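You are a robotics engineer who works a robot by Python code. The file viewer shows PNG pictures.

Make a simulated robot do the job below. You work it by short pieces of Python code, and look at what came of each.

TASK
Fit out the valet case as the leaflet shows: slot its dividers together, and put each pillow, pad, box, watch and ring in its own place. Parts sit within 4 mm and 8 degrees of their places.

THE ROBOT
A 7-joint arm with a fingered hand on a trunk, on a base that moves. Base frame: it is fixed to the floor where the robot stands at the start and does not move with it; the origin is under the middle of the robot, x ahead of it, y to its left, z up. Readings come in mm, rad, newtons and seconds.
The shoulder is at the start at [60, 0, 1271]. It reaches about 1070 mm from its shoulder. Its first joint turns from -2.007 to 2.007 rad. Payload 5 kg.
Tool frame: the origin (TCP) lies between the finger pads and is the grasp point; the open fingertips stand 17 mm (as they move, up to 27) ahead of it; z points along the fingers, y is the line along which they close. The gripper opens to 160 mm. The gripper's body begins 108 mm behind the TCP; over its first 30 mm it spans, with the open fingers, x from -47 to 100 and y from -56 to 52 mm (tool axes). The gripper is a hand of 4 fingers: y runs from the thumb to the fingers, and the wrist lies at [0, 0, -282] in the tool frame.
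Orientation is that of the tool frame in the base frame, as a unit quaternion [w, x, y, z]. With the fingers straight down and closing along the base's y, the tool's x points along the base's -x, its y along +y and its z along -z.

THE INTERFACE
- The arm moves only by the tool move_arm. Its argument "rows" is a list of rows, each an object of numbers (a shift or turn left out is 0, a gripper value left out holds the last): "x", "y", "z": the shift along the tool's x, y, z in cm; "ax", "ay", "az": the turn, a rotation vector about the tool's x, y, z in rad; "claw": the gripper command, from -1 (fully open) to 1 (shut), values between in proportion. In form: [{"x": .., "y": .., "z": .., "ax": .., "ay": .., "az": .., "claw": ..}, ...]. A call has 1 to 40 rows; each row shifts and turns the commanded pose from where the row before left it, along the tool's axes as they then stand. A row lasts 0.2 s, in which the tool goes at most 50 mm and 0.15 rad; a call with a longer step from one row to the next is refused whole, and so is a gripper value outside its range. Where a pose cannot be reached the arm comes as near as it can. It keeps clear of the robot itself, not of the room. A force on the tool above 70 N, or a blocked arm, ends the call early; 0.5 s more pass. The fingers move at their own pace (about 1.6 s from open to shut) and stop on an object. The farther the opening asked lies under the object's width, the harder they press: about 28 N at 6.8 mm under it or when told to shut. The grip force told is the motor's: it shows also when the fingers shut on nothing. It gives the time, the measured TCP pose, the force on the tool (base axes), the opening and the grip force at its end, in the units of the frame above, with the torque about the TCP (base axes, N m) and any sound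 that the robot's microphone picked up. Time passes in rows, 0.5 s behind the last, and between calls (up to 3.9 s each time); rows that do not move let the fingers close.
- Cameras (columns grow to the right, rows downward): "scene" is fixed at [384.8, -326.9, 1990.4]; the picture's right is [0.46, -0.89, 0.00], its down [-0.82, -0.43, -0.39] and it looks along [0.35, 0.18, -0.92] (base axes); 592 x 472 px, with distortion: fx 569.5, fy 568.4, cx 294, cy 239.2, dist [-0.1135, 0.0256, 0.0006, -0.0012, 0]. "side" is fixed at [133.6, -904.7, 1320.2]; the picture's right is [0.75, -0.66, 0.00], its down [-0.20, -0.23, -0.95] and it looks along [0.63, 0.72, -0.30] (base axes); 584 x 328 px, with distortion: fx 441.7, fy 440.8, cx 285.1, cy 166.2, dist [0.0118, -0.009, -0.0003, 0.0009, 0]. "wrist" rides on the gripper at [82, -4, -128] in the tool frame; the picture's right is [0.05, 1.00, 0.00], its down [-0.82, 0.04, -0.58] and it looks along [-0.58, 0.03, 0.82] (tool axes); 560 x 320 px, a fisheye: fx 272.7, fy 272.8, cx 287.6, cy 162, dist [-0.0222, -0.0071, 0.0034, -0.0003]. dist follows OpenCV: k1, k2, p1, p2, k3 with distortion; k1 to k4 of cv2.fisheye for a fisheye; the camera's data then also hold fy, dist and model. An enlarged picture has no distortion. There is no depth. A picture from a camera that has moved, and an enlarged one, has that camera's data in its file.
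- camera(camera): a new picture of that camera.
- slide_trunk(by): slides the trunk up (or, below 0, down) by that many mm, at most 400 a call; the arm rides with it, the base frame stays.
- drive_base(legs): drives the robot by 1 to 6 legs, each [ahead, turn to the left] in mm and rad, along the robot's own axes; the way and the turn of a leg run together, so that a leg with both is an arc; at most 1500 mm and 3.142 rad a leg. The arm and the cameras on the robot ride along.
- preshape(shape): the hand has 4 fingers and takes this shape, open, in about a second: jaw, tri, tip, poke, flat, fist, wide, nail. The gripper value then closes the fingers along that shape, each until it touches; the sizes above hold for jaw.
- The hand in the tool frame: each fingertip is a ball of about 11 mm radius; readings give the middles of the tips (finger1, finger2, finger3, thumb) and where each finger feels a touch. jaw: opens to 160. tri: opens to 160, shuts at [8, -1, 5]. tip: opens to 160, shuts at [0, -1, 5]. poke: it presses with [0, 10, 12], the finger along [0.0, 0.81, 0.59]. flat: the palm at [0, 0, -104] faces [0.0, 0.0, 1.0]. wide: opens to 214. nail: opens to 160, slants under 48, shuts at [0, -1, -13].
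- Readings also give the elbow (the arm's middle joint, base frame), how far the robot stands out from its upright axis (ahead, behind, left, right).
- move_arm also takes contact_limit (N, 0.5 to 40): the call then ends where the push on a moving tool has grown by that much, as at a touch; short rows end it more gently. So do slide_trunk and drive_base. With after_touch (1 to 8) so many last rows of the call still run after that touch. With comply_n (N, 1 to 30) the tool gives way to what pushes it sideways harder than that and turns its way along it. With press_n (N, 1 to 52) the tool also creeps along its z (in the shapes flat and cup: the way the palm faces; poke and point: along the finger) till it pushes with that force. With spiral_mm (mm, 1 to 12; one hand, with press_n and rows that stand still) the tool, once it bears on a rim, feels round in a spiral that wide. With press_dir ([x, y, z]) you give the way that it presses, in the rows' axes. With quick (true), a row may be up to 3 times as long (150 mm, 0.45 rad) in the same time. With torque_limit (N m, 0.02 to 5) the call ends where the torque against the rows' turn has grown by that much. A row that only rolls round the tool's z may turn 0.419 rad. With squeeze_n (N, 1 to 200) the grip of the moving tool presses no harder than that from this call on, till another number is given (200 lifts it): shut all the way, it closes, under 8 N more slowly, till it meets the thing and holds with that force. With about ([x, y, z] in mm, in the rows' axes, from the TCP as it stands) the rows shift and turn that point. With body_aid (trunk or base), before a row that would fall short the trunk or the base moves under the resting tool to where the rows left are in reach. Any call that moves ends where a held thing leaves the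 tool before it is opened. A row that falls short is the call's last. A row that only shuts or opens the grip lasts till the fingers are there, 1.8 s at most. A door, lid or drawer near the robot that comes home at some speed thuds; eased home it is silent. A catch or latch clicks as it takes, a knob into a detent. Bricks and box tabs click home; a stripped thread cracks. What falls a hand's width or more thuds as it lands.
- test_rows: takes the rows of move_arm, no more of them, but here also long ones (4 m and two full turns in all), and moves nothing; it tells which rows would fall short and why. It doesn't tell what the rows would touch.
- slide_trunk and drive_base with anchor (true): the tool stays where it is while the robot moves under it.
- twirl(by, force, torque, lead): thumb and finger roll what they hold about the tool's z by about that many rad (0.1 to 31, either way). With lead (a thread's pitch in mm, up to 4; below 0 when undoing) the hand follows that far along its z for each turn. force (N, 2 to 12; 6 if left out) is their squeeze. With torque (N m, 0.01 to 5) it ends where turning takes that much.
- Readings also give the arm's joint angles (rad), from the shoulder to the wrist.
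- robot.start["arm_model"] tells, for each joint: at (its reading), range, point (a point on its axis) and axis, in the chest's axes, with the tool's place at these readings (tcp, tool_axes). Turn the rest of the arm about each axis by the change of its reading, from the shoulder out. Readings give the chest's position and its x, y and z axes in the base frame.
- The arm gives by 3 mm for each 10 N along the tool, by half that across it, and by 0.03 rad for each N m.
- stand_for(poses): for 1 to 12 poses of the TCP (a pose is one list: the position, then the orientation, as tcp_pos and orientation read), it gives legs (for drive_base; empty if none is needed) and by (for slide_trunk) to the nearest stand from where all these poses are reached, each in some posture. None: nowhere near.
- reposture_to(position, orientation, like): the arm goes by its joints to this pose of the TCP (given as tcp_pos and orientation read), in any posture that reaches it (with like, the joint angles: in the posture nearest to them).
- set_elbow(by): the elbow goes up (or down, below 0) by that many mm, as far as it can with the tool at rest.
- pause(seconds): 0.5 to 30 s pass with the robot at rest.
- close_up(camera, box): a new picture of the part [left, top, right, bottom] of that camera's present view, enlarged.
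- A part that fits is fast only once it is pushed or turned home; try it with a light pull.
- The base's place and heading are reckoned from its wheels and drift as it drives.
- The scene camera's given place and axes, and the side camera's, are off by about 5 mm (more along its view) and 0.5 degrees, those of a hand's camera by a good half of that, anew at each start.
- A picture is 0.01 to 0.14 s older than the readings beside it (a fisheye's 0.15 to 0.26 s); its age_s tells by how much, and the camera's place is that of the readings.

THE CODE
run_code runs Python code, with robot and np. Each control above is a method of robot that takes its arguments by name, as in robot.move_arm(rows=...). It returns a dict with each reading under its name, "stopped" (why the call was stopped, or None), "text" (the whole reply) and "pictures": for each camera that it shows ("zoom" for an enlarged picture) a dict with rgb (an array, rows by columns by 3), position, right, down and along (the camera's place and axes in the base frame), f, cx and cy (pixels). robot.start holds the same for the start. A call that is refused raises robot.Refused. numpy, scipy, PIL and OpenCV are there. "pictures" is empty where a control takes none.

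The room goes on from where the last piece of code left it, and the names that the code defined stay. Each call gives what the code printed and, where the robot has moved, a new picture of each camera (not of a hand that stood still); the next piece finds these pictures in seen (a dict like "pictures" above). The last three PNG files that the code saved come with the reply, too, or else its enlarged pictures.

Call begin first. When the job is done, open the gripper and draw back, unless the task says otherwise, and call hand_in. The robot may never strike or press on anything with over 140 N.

Request:
begin()

```text
The code runs in /workdir/runs/start0.
clock: 0.0
tcp_pos: [302.9, -402.9, 1153.5]
orientation: [0.0, 0.0, 1.0, 0.0]
wrist_force: [-0.1, 0.5, -0.2]
moment: [-0.04, 0.03, -0.04]
width: 160.3
grasp_force: 0.0
shape: jaw
fingertips: [[29.5, 90.7, 7.6], [-0.2, 89.6, 7.2], [-29.7, 90.2, 6.4], [0.5, -91.8, 4.7]]
joint angles: [1.749, 0.339, 0.836, 1.963, -0.613, 1.136, -2.644]
elbow: [61.3, -156.3, 1625.7]
trunk travel left (down, up): [-880.0, 110.0]
robot x, y, heading: [1.0, 0.9, -0.004]
stands out: [368.0, 302.0, 345.0, 512.0]
chest position: [-0.1, -1.0, 1269.7]
chest axes: [[1.0, 0.0, 0.0], [0.0, 1.0, 0.0001], [0.0, -0.0001, 1.0]]
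at 0 s; pictures: scene, wrist, side
```

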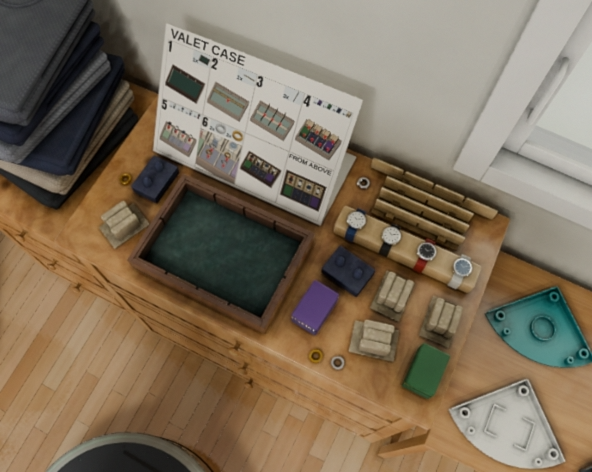

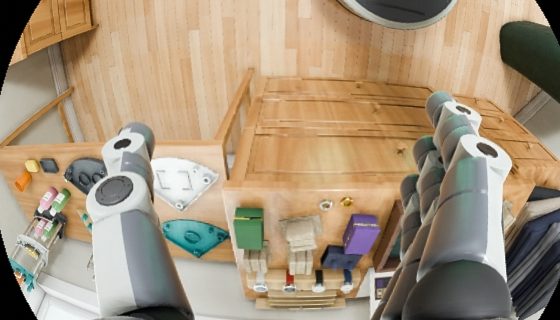

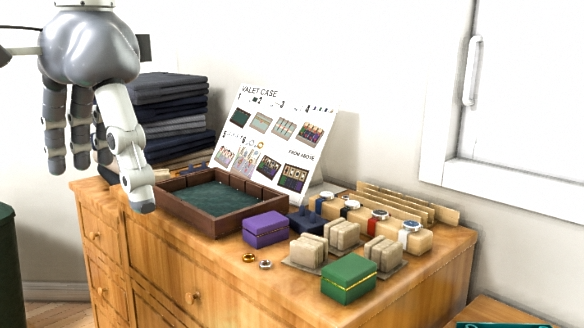

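```python
from PIL import Image
import cv2, json
print(robot.start.keys())
print(robot.start['arm_model'])
for k,v in robot.start['pictures'].items():
    print(k,{a:b for a,b in v.items() if a!='rgb'})
def save(p,name,scale=1):
    im=Image.fromarray(np.asarray(p['rgb'] if isinstance(p,dict) else p).astype(np.uint8))
    if scale!=1: im=im.resize((int(im.width*scale),int(im.height*scale)),Image.LANCZOS)
    im.save(name)
r=robot.close_up(camera='scene',box=[145,15,375,230])
z=r['pictures']['zoom']; print({a:b for a,b in z.items() if a!='rgb'}, z['rgb'].shape)
save(z,'a.png')
r=robot.close_up(camera='scene',box=[280,140,520,410])
save(r['pictures']['zoom'],'b.png')
r=robot.close_up(camera='scene',box=[90,140,330,340])
save(r['pictures']['zoom'],'c.png')
```

```text
dict_keys(['stopped', 'text', 'clock', 'tcp_pos', 'orientation', 'wrist_force', 'moment', 'width', 'grasp_force', 'shape', 'fingertips', 'joint angles', 'elbow', 'trunk travel left (down, up)', 'robot x, y, heading', 'stands out', 'chest position', 'chest axes', 'pictures', 'arm_model'])
{'at': [1.74812, 0.33842, 0.83689, 1.96297, -0.61348, 1.13603, -2.64382], 'range': [[-1.95477, 1.95477], [-0.31416, 2.70526], [-2.56563, 2.56563], [0.03491, 2.56563], [-2.86234, 2.86234], [-2.86234, 2.86234], [-3.00197, 3.00197]], 'point': [[60.0, 0.1, -99.9], [60.0, 0.1, 0.1], [53.2, -37.8, 109.5], [61.8, -156.1, 356.2], [143.8, -251.2, 316.1], [302.8, -403.9, 164.8], [302.8, -403.9, 94.8]], 'axis': [[0.0, -0.0001, -1.0], [0.9843, -0.1764, 0.0], [-0.0586, -0.3268, 0.9433], [0.7829, 0.5712, 0.2465], [0.5948, -0.5709, -0.566], [0.7608, 0.4129, -0.5007], [-0.0004, -0.0006, -1.0]], 'slides': [False, False, False, False, False, False, False], 'tcp': [302.7, -404.0, -116.9], 'tool_axes': [[-1.0, 0.0003, 0.0004], [0.0003, 1.0, -0.0006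], [-0.0004, -0.0006, -1.0]]}
scene {'position': array([ 384.8, -326.9, 1990.4]), 'right': array([ 0.4645, -0.8856,  0.    ]), 'down': array([-0.8156, -0.4278, -0.3897]), 'along': array([ 0.3451,  0.181 , -0.921 ]), 'f': 569.5, 'cx': 294.0, 'cy': 239.2, 'fy': 568.4, 'dist': array([-0.1135,  0.0256,  0.0006, -0.0012,  0.    ]), 'model': 'radial', 'age_s': 0.119}
wrist {'position': array([ 221.1, -408.8, 1281. ]), 'right': array([-5.010e-02,  9.988e-01, -3.000e-04]), 'down': array([0.8148, 0.0411, 0.5783]), 'along': array([ 0.5776,  0.0287, -0.8158]), 'f': 272.7, 'cx': 287.6, 'cy': 162.0, 'fy': 272.8, 'dist': array([-0.0222, -0.0071,  0.0034, -0.0003]), 'model': 'fisheye', 'age_s': 0.212}
side {'position': array([ 133.6, -904.7, 1320.2]), 'right': array([ 0.7503, -0.6611,  0.    ]), 'down': array([-0.2001, -0.227 , -0.9531]), 'along': array([ 0.6301,  0.7151, -0.3026]), 'f': 441.7, 'cx': 285.1, 'cy': 166.2, 'fy': 440.8, 'dist': array([ 0.0118, -0.009 , -0.0003,  0.0009,  0.    ]), 'model': 'radial', 'age_s': 0.13}
{'position': array([ 384.8, -326.9, 1990.4]), 'right': array([ 0.4645, -0.8856,  0.    ]), 'down': array([-0.8156, -0.4278, -0.3897]), 'along': array([ 0.3451,  0.181 , -0.921 ]), 'f': 1225.7, 'cx': 371.1, 'cy': 495.9, 'age_s': 0.119} (476, 592, 3)
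at 0 s; pictures: a.png, b.png, c.png
```

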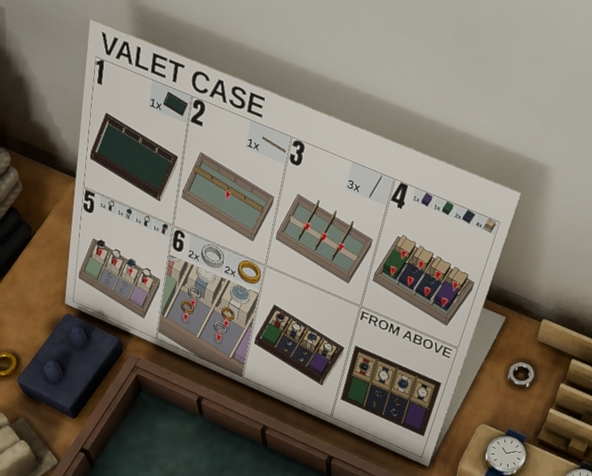

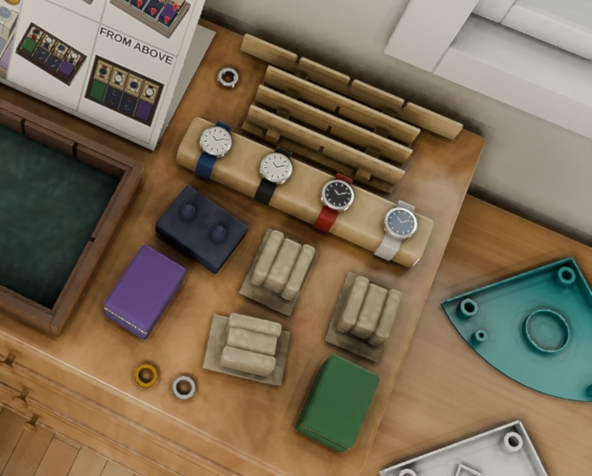

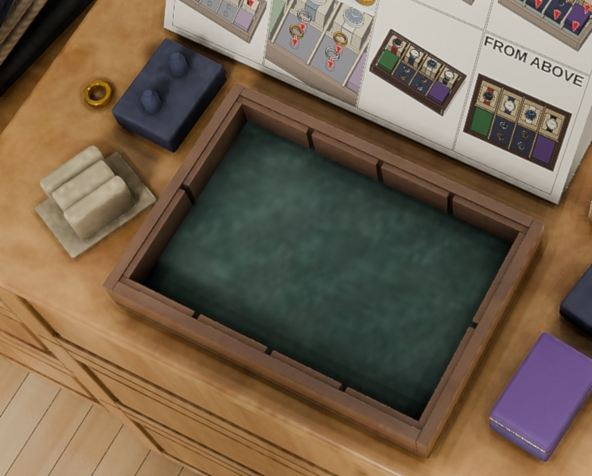

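```python
def zoom(cam,box,name=None,scale=1):
    r=robot.close_up(camera=cam,box=box)
    z=r['pictures']['zoom']
    if name: save(z,name,scale)
    return z
z1=zoom('scene',[265,140,345,225],'a.png',1.7)
z2=zoom('scene',[185,105,265,190],'b.png',1.7)
z3=zoom('scene',[150,95,230,170],'c.png',1.7)
```

```text
at 0 s; pictures: a.png, b.png, c.png
```

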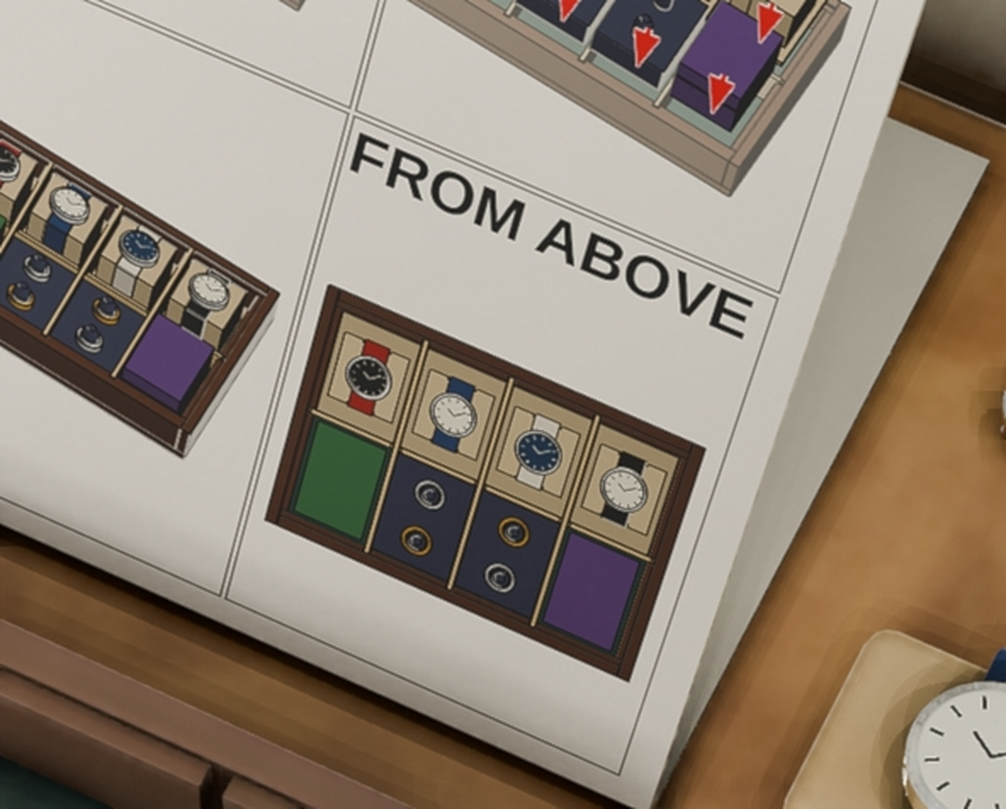

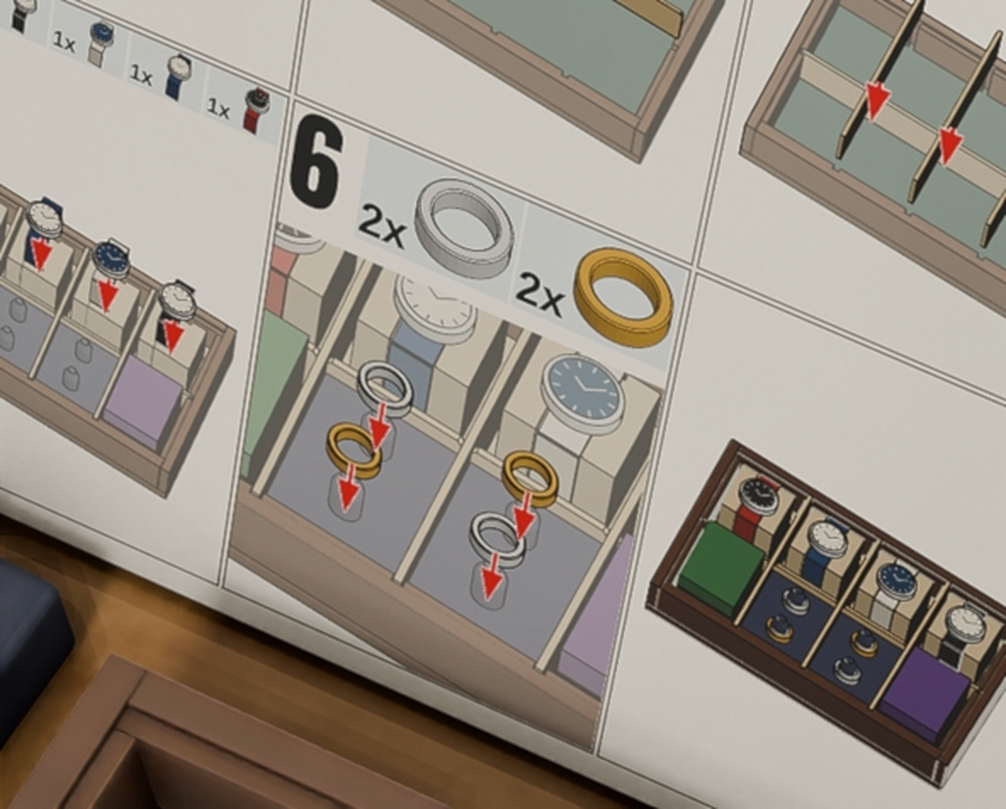

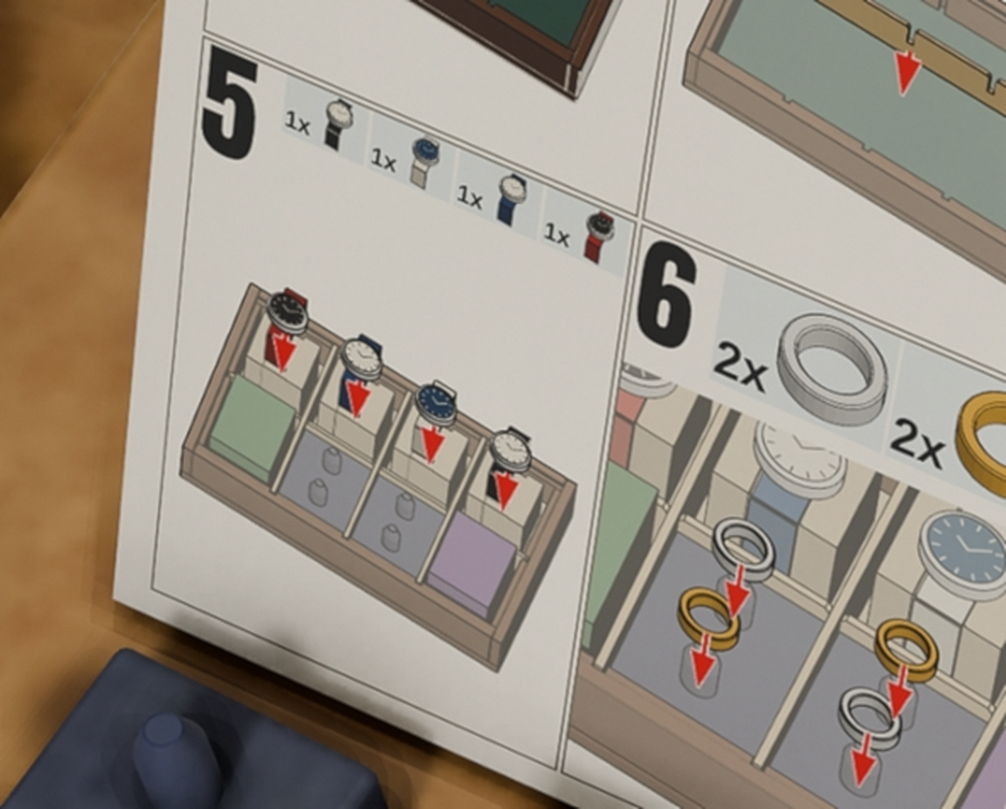

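```python
z1=zoom('scene',[285,90,365,165],'a.png',1.7)
z2=zoom('scene',[205,55,305,145],'b.png',1.7)
z3=zoom('scene',[230,135,295,200],'c.png',1.7)
```

```text
at 0 s; pictures: a.png, b.png, c.png
```

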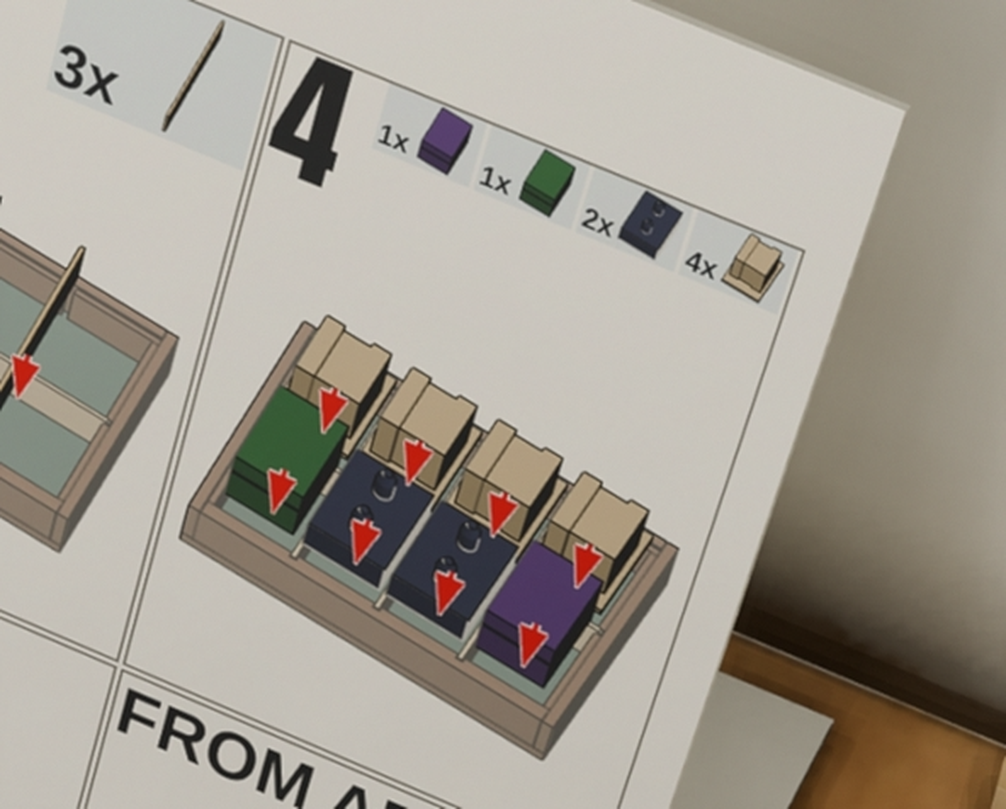

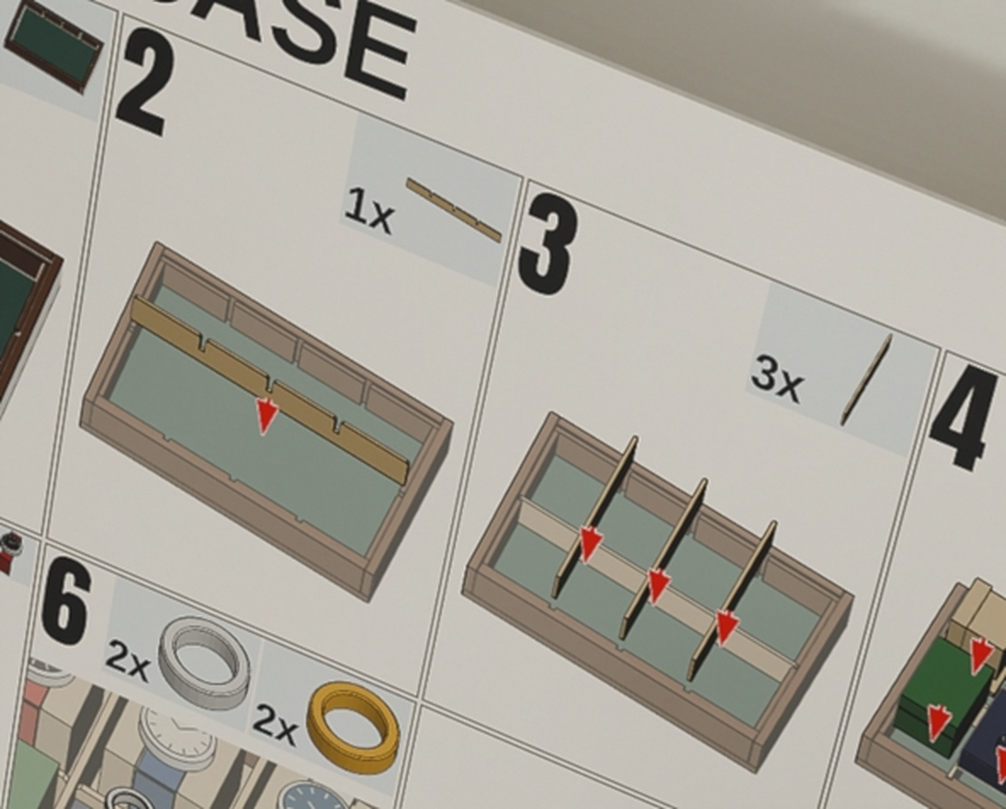

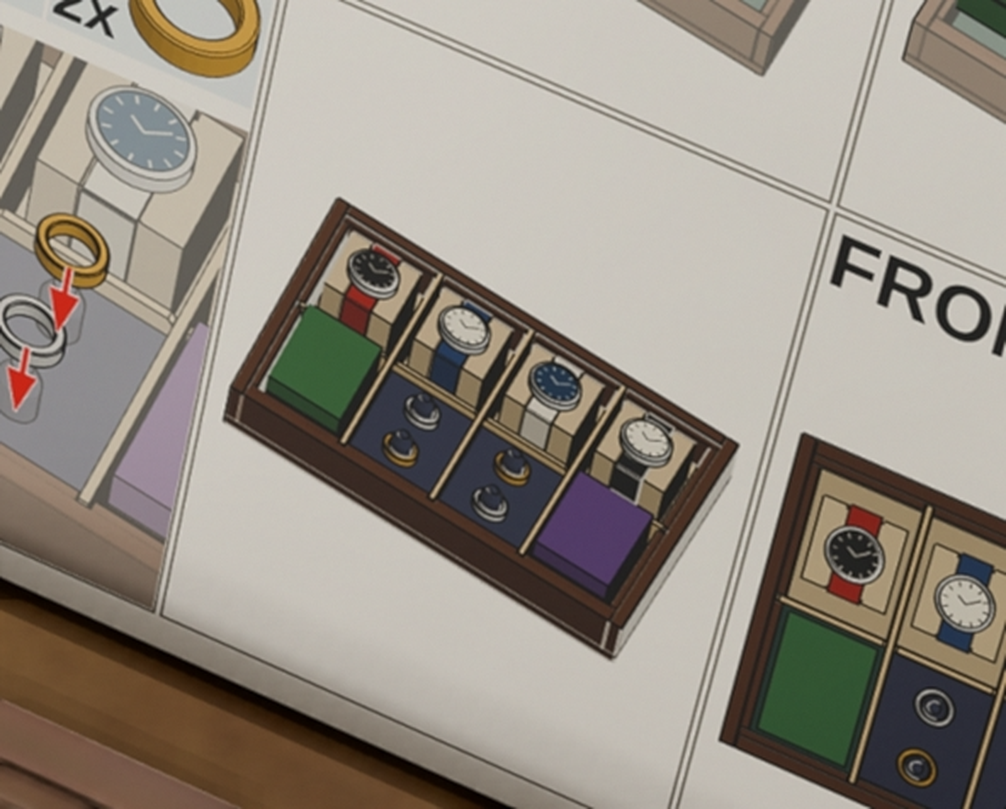

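```python
z1=zoom('side',[330,170,470,270],'a.png',1.8)
z2=zoom('side',[230,195,410,310],'b.png',1.8)
z3=zoom('side',[140,150,300,250],'c.png',1.8)
```

```text
at 0 s; pictures: a.png, b.png, c.png
```

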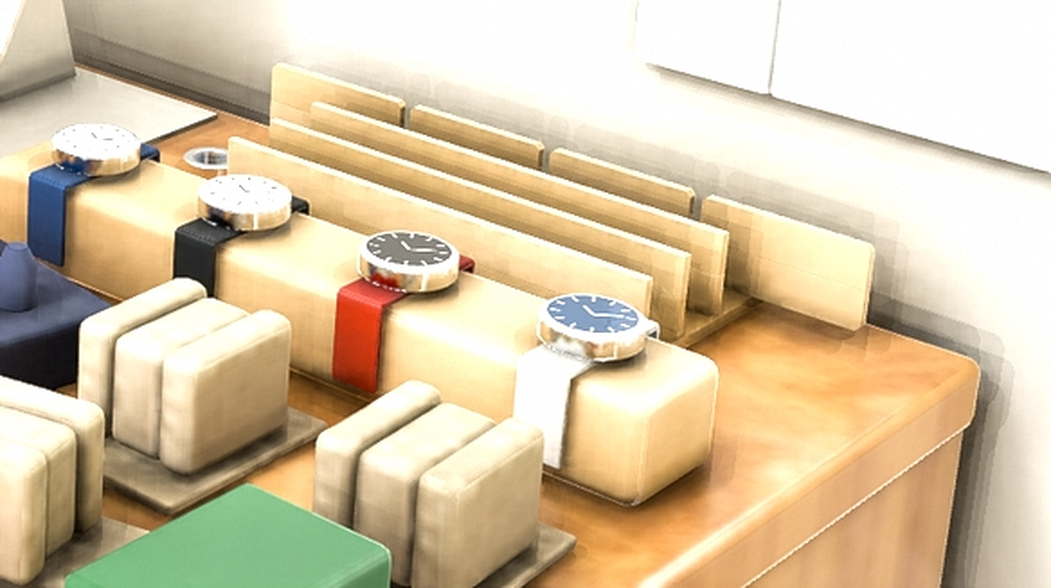

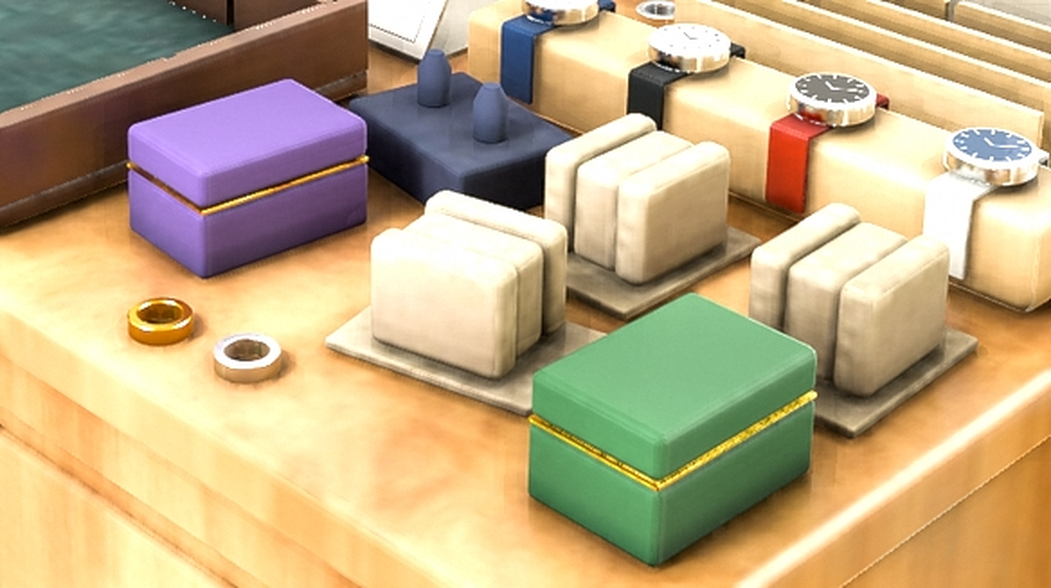

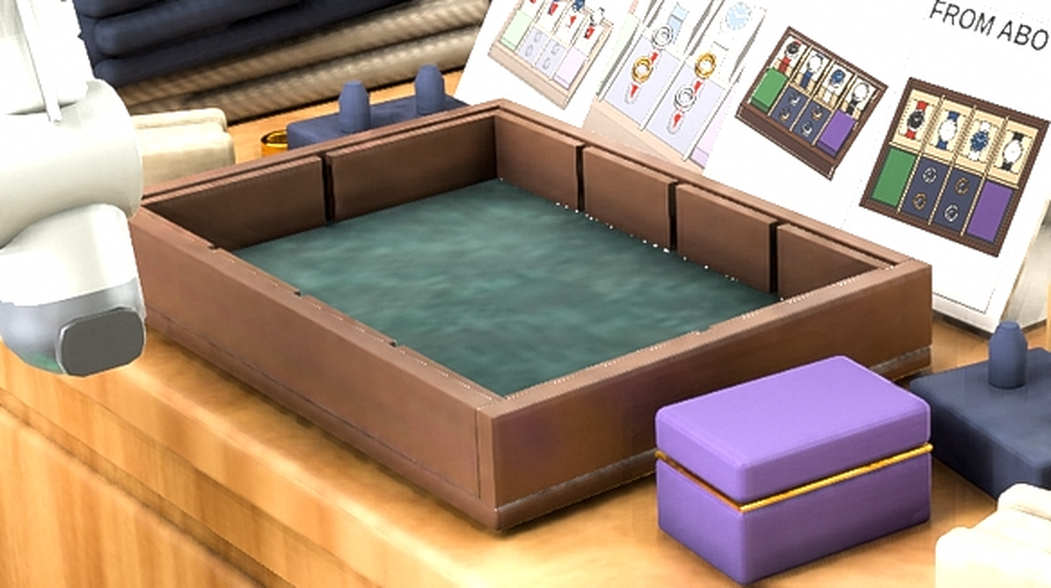

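```python
s1=zoom('scene',[360,145,510,260],'a.png',1.8)
s2=zoom('scene',[330,195,490,310],'b.png',1.8)
s3=zoom('scene',[330,265,480,405],'c.png',1.8)
```

```text
at 0 s; pictures: a.png, b.png, c.png
```

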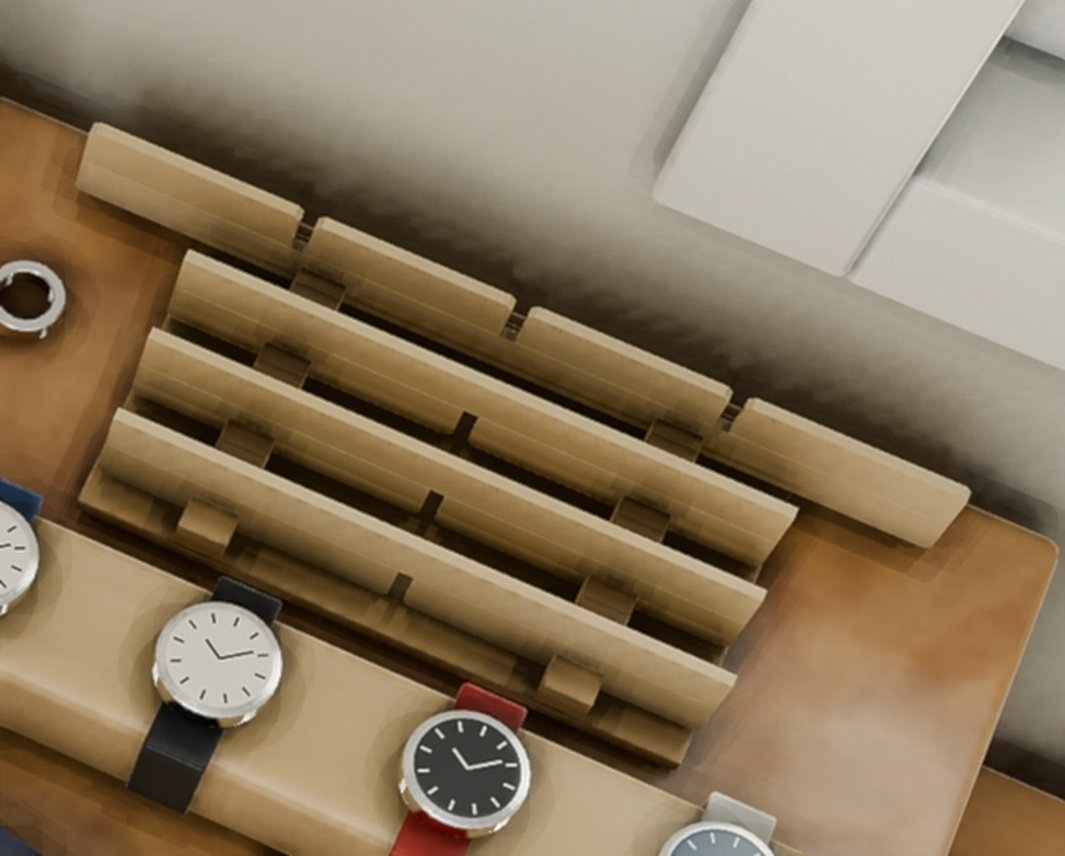

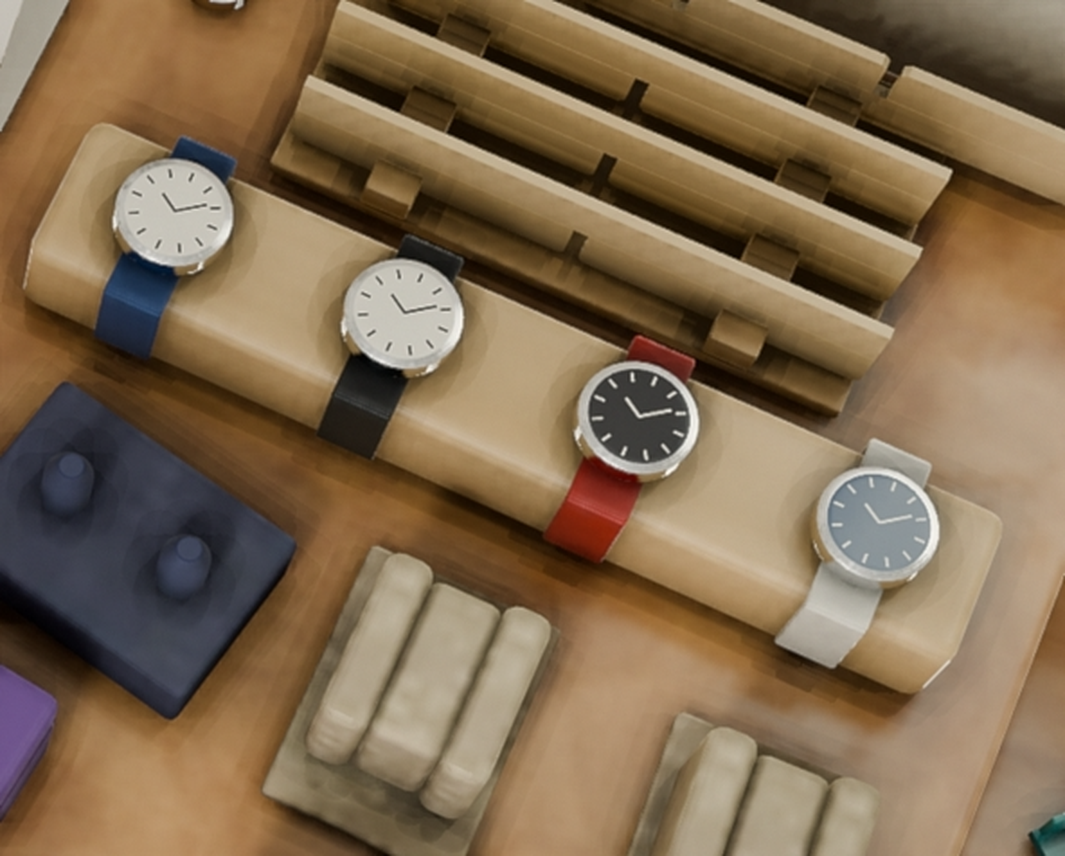

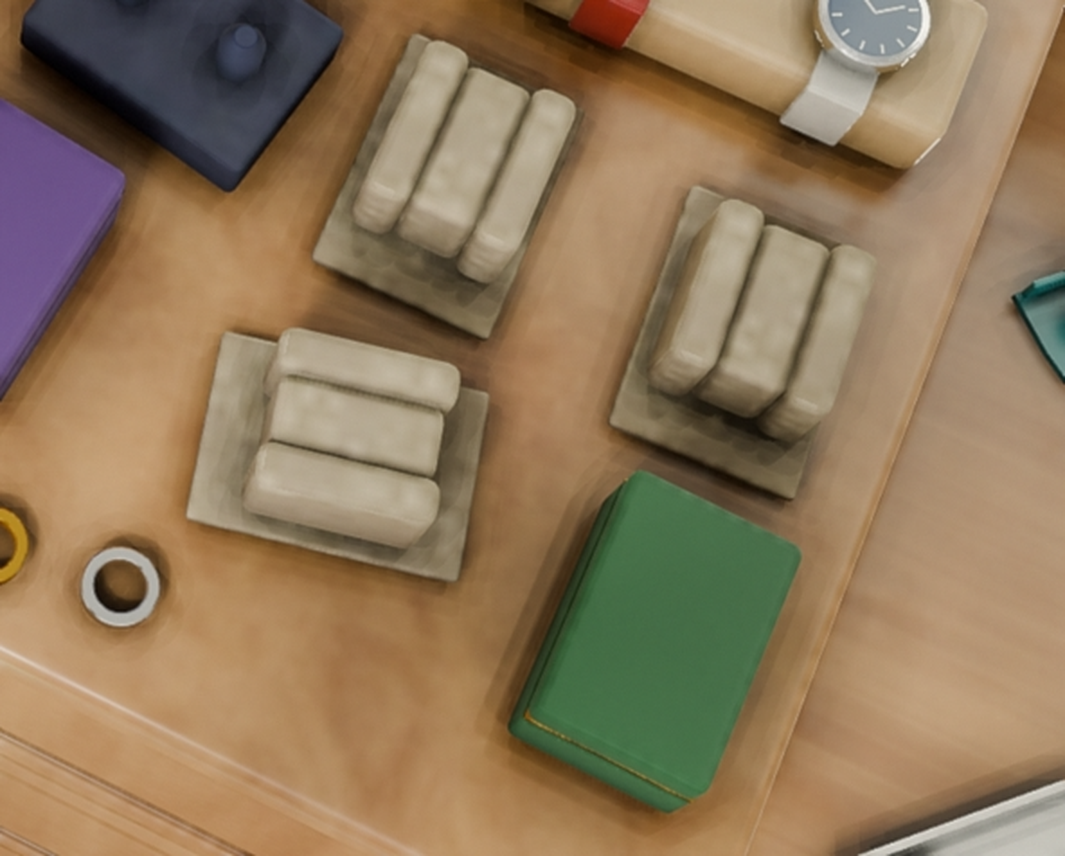

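```python
from scipy.spatial.transform import Rotation as Rot
from scipy.optimize import least_squares
from PIL import ImageDraw
np.set_printoptions(precision=2,suppress=True,linewidth=160)
def Kof(p): return np.array([[p['f'],0,p['cx']],[0,p.get('fy',p['f']),p['cy']],[0,0,1.]])
def Rcam(p):
    R=np.array([p['right'],p['down'],p['along']],float)
    U,_,V=np.linalg.svd(R); return U@V
def ray(p,u,v):
    K=Kof(p); pt=np.array([[[u,v]]],float)
    if p.get('model')=='fisheye': n=cv2.fisheye.undistortPoints(pt,K,np.array(p['dist'],float))[0,0]
    elif 'dist' in p: n=cv2.undistortPoints(pt,K,np.array(p['dist'],float))[0,0]
    else: n=np.array([(u-K[0,2])/K[0,0],(v-K[1,2])/K[1,1]])
    d=Rcam(p).T@np.array([n[0],n[1],1.]); return np.array(p['position'],float),d/np.linalg.norm(d)
def proj(p,P):
    P=np.atleast_2d(np.array(P,float)); C=(P-np.array(p['position']))@Rcam(p).T; K=Kof(p)
    if p.get('model')=='fisheye':
        r=np.hypot(C[:,0],C[:,1]); th=np.arctan2(r,C[:,2]); k=p['dist']
        td=th*(1+k[0]*th**2+k[1]*th**4+k[2]*th**6+k[3]*th**8); s=td/np.maximum(r,1e-9)
        x,y=C[:,0]*s,C[:,1]*s
    else:
        x,y=C[:,0]/C[:,2],C[:,1]/C[:,2]
        if 'dist' in p:
            k1,k2,p1,p2,k3=p['dist']; r2=x*x+y*y; f=1+k1*r2+k2*r2**2+k3*r2**3
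            x,y=x*f+2*p1*x*y+p2*(r2+2*x*x),y*f+p1*(r2+2*y*y)+2*p2*x*y
    return np.stack([K[0,0]*x+K[0,2],K[1,1]*y+K[1,2]],1)
def onz(p,u,v,z):
    o,d=ray(p,u,v); return o+d*(z-o[2])/d[2]
def tri(*obs):
    A=np.zeros((3,3));b=np.zeros(3);L=[]
    for p,u,v in obs:
        o,d=ray(p,u,v);M=np.eye(3)-np.outer(d,d);A+=M;b+=M@o;L.append((o,M))
    P=np.linalg.solve(A,b); return P,[round(float(np.linalg.norm(M@(P-o))),1) for o,M in L]
def us(u,s=1.8): return (u+0.5)/s-0.5
def T2(pa,a,pb,b,s=1.8): return tri((pa,us(a[0],s),us(a[1],s)),(pb,us(b[0],s),us(b[1],s)))
print('watch blue strap',T2(s2,(173,211),z1,(96,140)))
print('watch black',T2(s2,(403,313),z1,(245,192)))
print('watch red',T2(s2,(638,416),z1,(409,251)))
print('watch white',T2(s2,(878,521),z1,(594,314)))
print('long div right top',T2(s1,(967,488),z1,(872,241)))
print('long div left top',T2(s1,(98,125),z1,(280,64)))
print('short1 left top',T2(s1,(120,410),z1,(235,137)))
print('short1 right top',T2(s1,(734,680),z1,(649,277)))
print('pillow base corner',T2(s3,(189,517),z2,(326,343)))
print('ring silver',T2(s3,(121,586),z2,(247,348)))
print('pillow2 base corner',T2(s3,(795,497),z2,(853,431)))
print('table corner',T2(s1,(1055,541),z1,(978,361)))
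```

```text
watch blue strap (array([ 881.87, -210.81,  926.86]), [0.5, 0.5])
watch black (array([ 883.8 , -289.53,  927.01]), [0.0, 0.0])
watch red (array([ 886.05, -367.69,  926.55]), [0.1, 0.1])
watch white (array([ 888.22, -445.95,  927.13]), [0.6, 0.6])
long div right top (array([1046.24, -467.78,  917.14]), [0.5, 0.5])
long div left top (array([1039.34, -180.28,  915.73]), [1.1, 1.1])
short1 left top (array([ 950.81, -228.41,  915.76]), [0.7, 0.7])
short1 right top (array([ 954.41, -427.91,  915.83]), [0.2, 0.2])
pillow base corner (array([ 641.15, -315.61,  873.81]), [0.2, 0.2])
ring silver (array([ 609.45, -305.89,  879.45]), [0.4, 0.4])
pillow2 base corner (array([ 740.  , -490.29,  875.69]), [0.7, 0.7])
table corner (array([1069.62, -504.65,  871.72]), [0.7, 0.7])
at 0 s; pictures: none, as the robot has not moved
```

```python
def ortho(p,z,xr,yr,ppm=2.0,grid=20,name=None,marks=None):
    # picture: up = +x, right = -y
    H=int((xr[1]-xr[0])*ppm);W=int((yr[1]-yr[0])*ppm)
    xs=xr[1]-(np.arange(H)+0.5)/ppm; ys=yr[1]-(np.arange(W)+0.5)/ppm
    X,Y=np.meshgrid(xs,ys,indexing='ij')
    uv=proj(p,np.stack([X.ravel(),Y.ravel(),np.full(X.size,z)],1)).astype(np.float32)
    img=cv2.remap(np.asarray(p['rgb']).astype(np.uint8),uv[:,0].reshape(H,W),uv[:,1].reshape(H,W),cv2.INTER_CUBIC)
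    raw=img.copy()
    im=Image.fromarray(img); d=ImageDraw.Draw(im,'RGBA')
    if grid:
        for x in np.arange(np.ceil(xr[0]/grid)*grid,xr[1],grid):
            v=(xr[1]-x)*ppm; d.line([(0,v),(W,v)],fill=(0,255,255,70)); d.text((2,v-11),str(int(x)),fill=(255,255,0,255))
        for y in np.arange(np.ceil(yr[0]/grid)*grid,yr[1],grid):
            u=(yr[1]-y)*ppm; d.line([(u,0),(u,H)],fill=(0,255,255,70)); d.text((u+2,2),str(int(y)),fill=(255,255,0,255))
    if marks is not None:
        for poly in marks:
            pts=[((yr[1]-q[1])*ppm-0.5,(xr[1]-q[0])*ppm-0.5) for q in poly]
            if len(pts)==1:
                u,v=pts[0]; d.line([(u-5,v),(u+5,v)],fill=(255,0,0,255)); d.line([(u,v-5),(u,v+5)],fill=(255,0,0,255))
            else: d.line(pts,fill=(255,0,0,255))
    if name: im.save(name)
    return raw
S0=robot.start['pictures']['scene']; D0=robot.start['pictures']['side']
ortho(S0,871,(520,1150),(-560,420),1.2,50,'a.png');
sc=zoom('scene',[120,165,325,340])
ortho(sc,915,(570,880),(-200,200),2.6,20,'b.png');
print(onz(S0,130,435,300),onz(S0,130,435,100))
```

```text
[259.31 137.78 300.  ] [244.46 192.76 100.  ]
at 0 s; pictures: a.png, b.png
```

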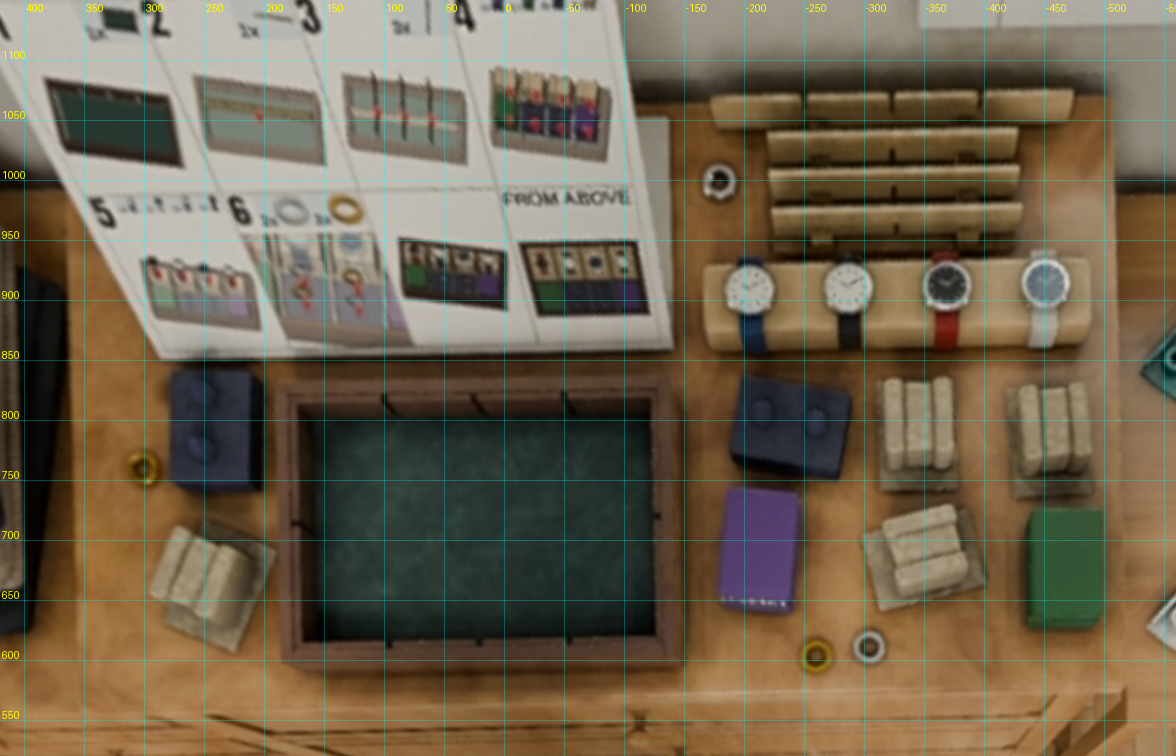

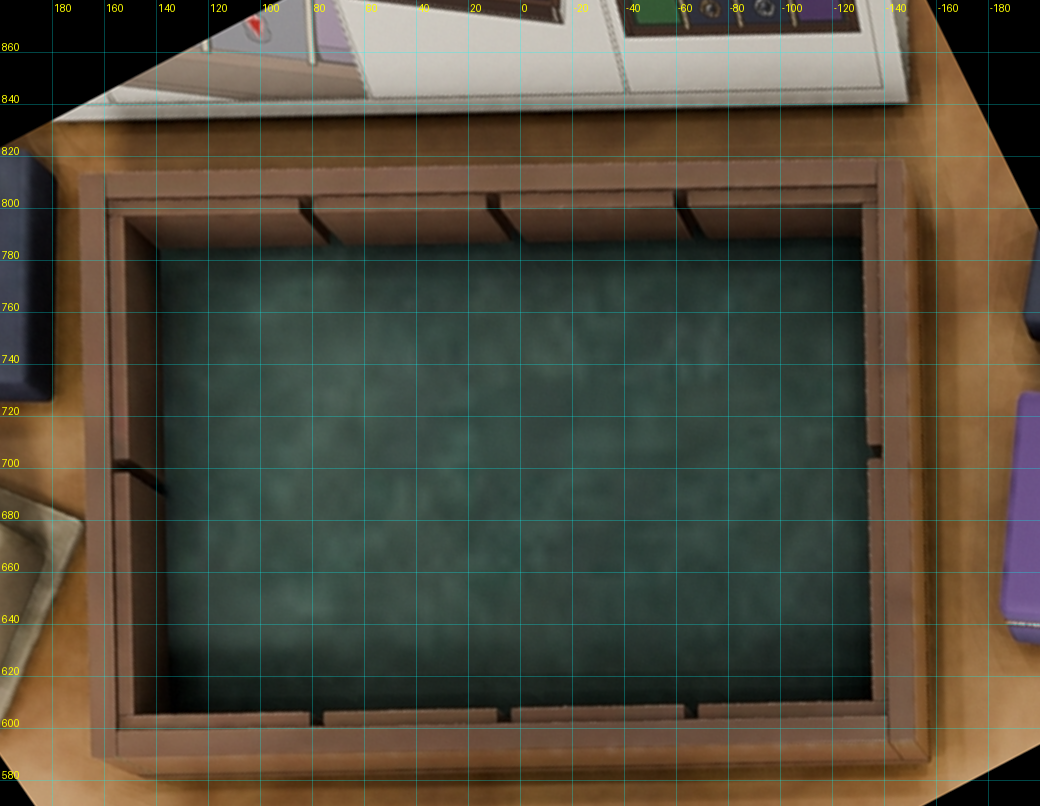

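```python
print('window frame corner',T2(s1,(654,196),z1,(648,63)))
print('window frame joint',T2(s1,(846,274),z1,(771,95)))
a=zoom('scene',[440,150,592,290],'a.png',1.8)
b=zoom('side',[400,150,584,328],'b.png',1.8)
c=zoom('side',[200,70,360,210],'c.png',1.8)
```

```text
window frame corner (array([1075.22, -346.29,  951.2 ]), [1.1, 1.1])
window frame joint (array([1073.53, -405.87,  954.14]), [0.5, 0.5])
at 0 s; pictures: a.png, b.png, c.png
```

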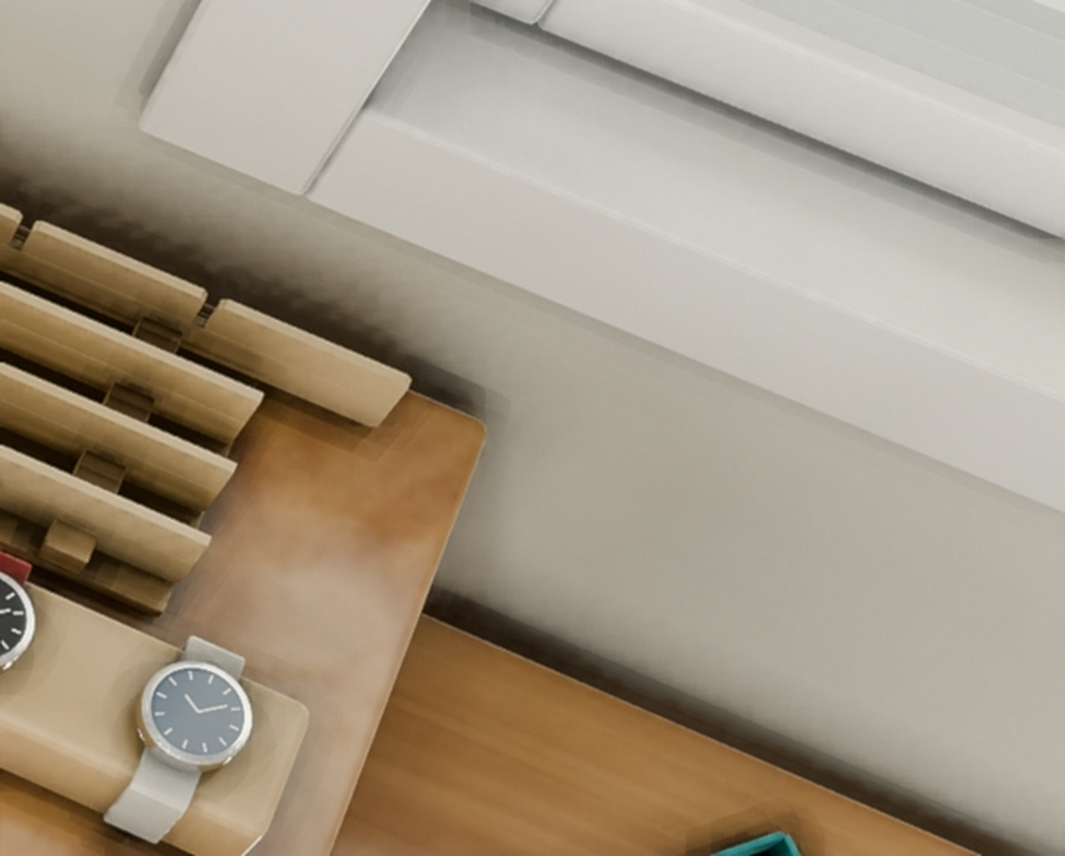

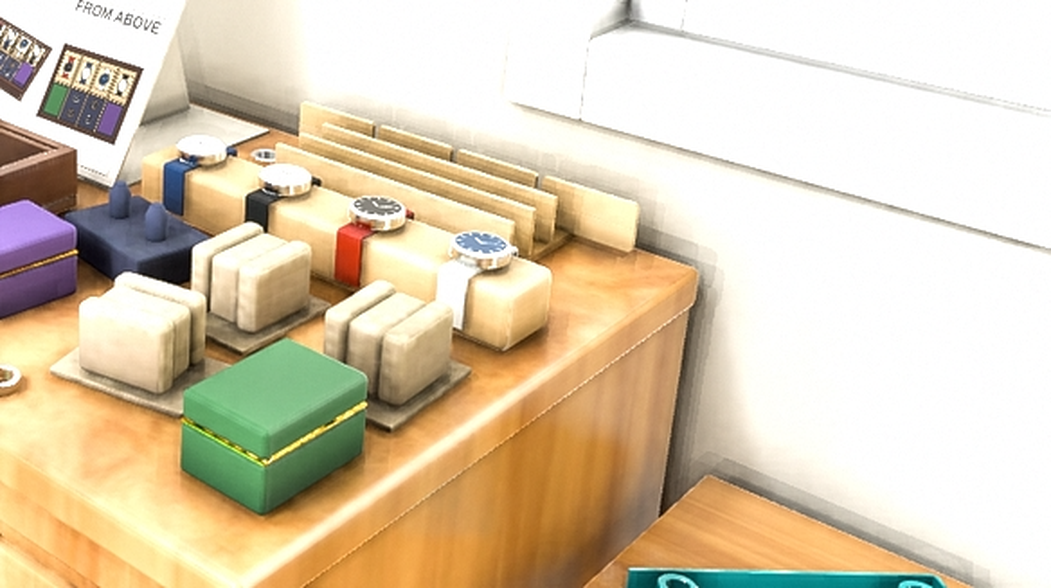

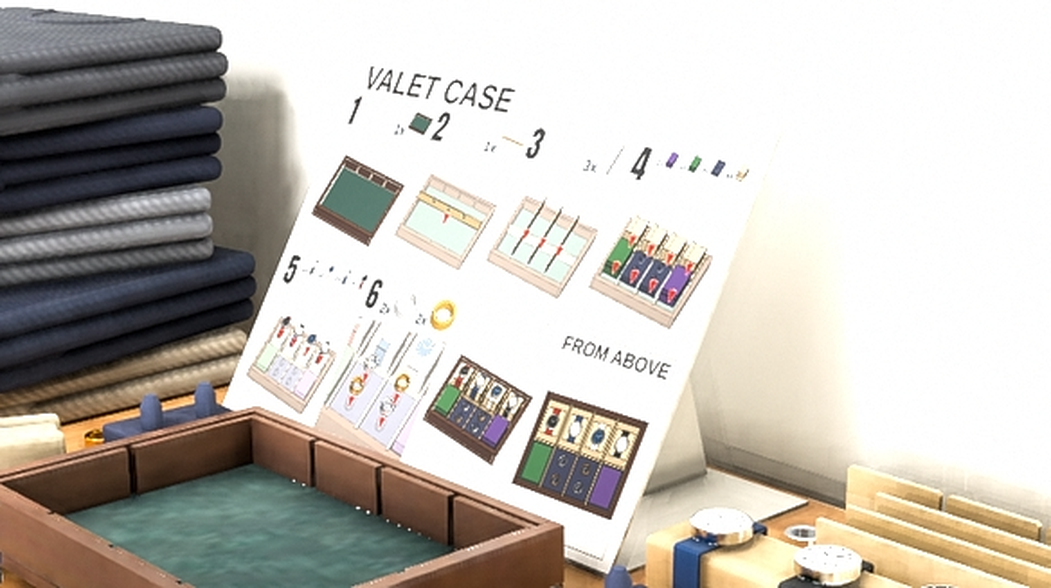

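```python
def Rq(q): return Rot.from_quat([q[1],q[2],q[3],q[0]]).as_matrix()
def qR(R):
    q=Rot.from_matrix(R).as_quat(); return [float(q[3]),float(q[0]),float(q[1]),float(q[2])]
R0=np.diag([-1.,1,-1])
def Rz(a): return Rot.from_euler('z',a,degrees=True).as_matrix()
def Ry(a): return Rot.from_euler('y',a,degrees=True).as_matrix()
def Rx(a): return Rot.from_euler('x',a,degrees=True).as_matrix()
def Rd(yaw=0,lean=0): return Ry(-lean)@Rz(yaw)@R0   # lean>0: fingers point toward +x
print(Rd(0,20)[:,2], Rd(90)[:,1], Rd(-90)[:,1])
def pose(p,R): return [float(x) for x in p]+qR(R)
for yaw in (90,-90):
  for lean in (0,15):
    r=robot.stand_for(poses=[pose((1043,-324,905),Rd(yaw,lean)),pose((1043,-324,1000),Rd(yaw,lean)),pose((703,10,905),Rd(yaw,lean))])
    print(yaw,lean,r['text'])
for z in (200,300,400):
    pts=np.array([onz(S0,u,v,z) for u,v in [(48,470),(80,443),(130,433),(180,443),(215,465)]])
    print(z,np.hypot(pts[:,0],pts[:,1]),pts[:,:2].tolist())
print('leaflet top right',T2(robot.start['pictures']['scene'],(361,98),robot.start['pictures']['side'],(322,103),1))
a=zoom('side',[0,0,260,230],'a.png',1.8)
```

```text
[ 0.34  0.   -0.94] [-1.  0.  0.] [1. 0. 0.]
90 0 legs: None
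by: None
90 15 legs: [[0.0, -0.927], [375.0, 0.0], [0.0, 0.927]]
by: 0.0
-90 0 legs: None
by: None
-90 15 legs: [[0.0, -0.927], [375.0, 0.0], [0.0, 0.927]]
by: 0.0
200 [331.99 327.72 307.19 305.81 318.88] [[43.03511151717987, 329.1876690499769], [156.96253096223015, 287.68909563491184], [256.85934163946916, 168.49675799388717], [305.24536418270225, 18.62472232913285], [300.59469373665945, -106.43310068657166]]
300 [299.07 304.94 299.22 309.69 327.58] [[62.12385640563048, 292.5429154167118], [169.68803749919226, 253.36218010570542], [264.0052675979439, 140.8271446117443], [309.6887643065459, -0.6740222156131495], [305.2978498058809, -118.74693554545394]]
400 [268.48 285.05 293.82 314.77 336.57] [[81.21260129408114, 255.89816178344688], [182.4135440361544, 219.035264576499], [271.15119355641855, 113.15753122960137], [314.13216443038965, -19.972766760359207], [310.00100587510235, -131.0607704043362]]
leaflet top right (array([ 984.74, -122.65, 1138.5 ]), [27.1, 27.1])
at 0 s; pictures: scene, wrist, side, a.png
```

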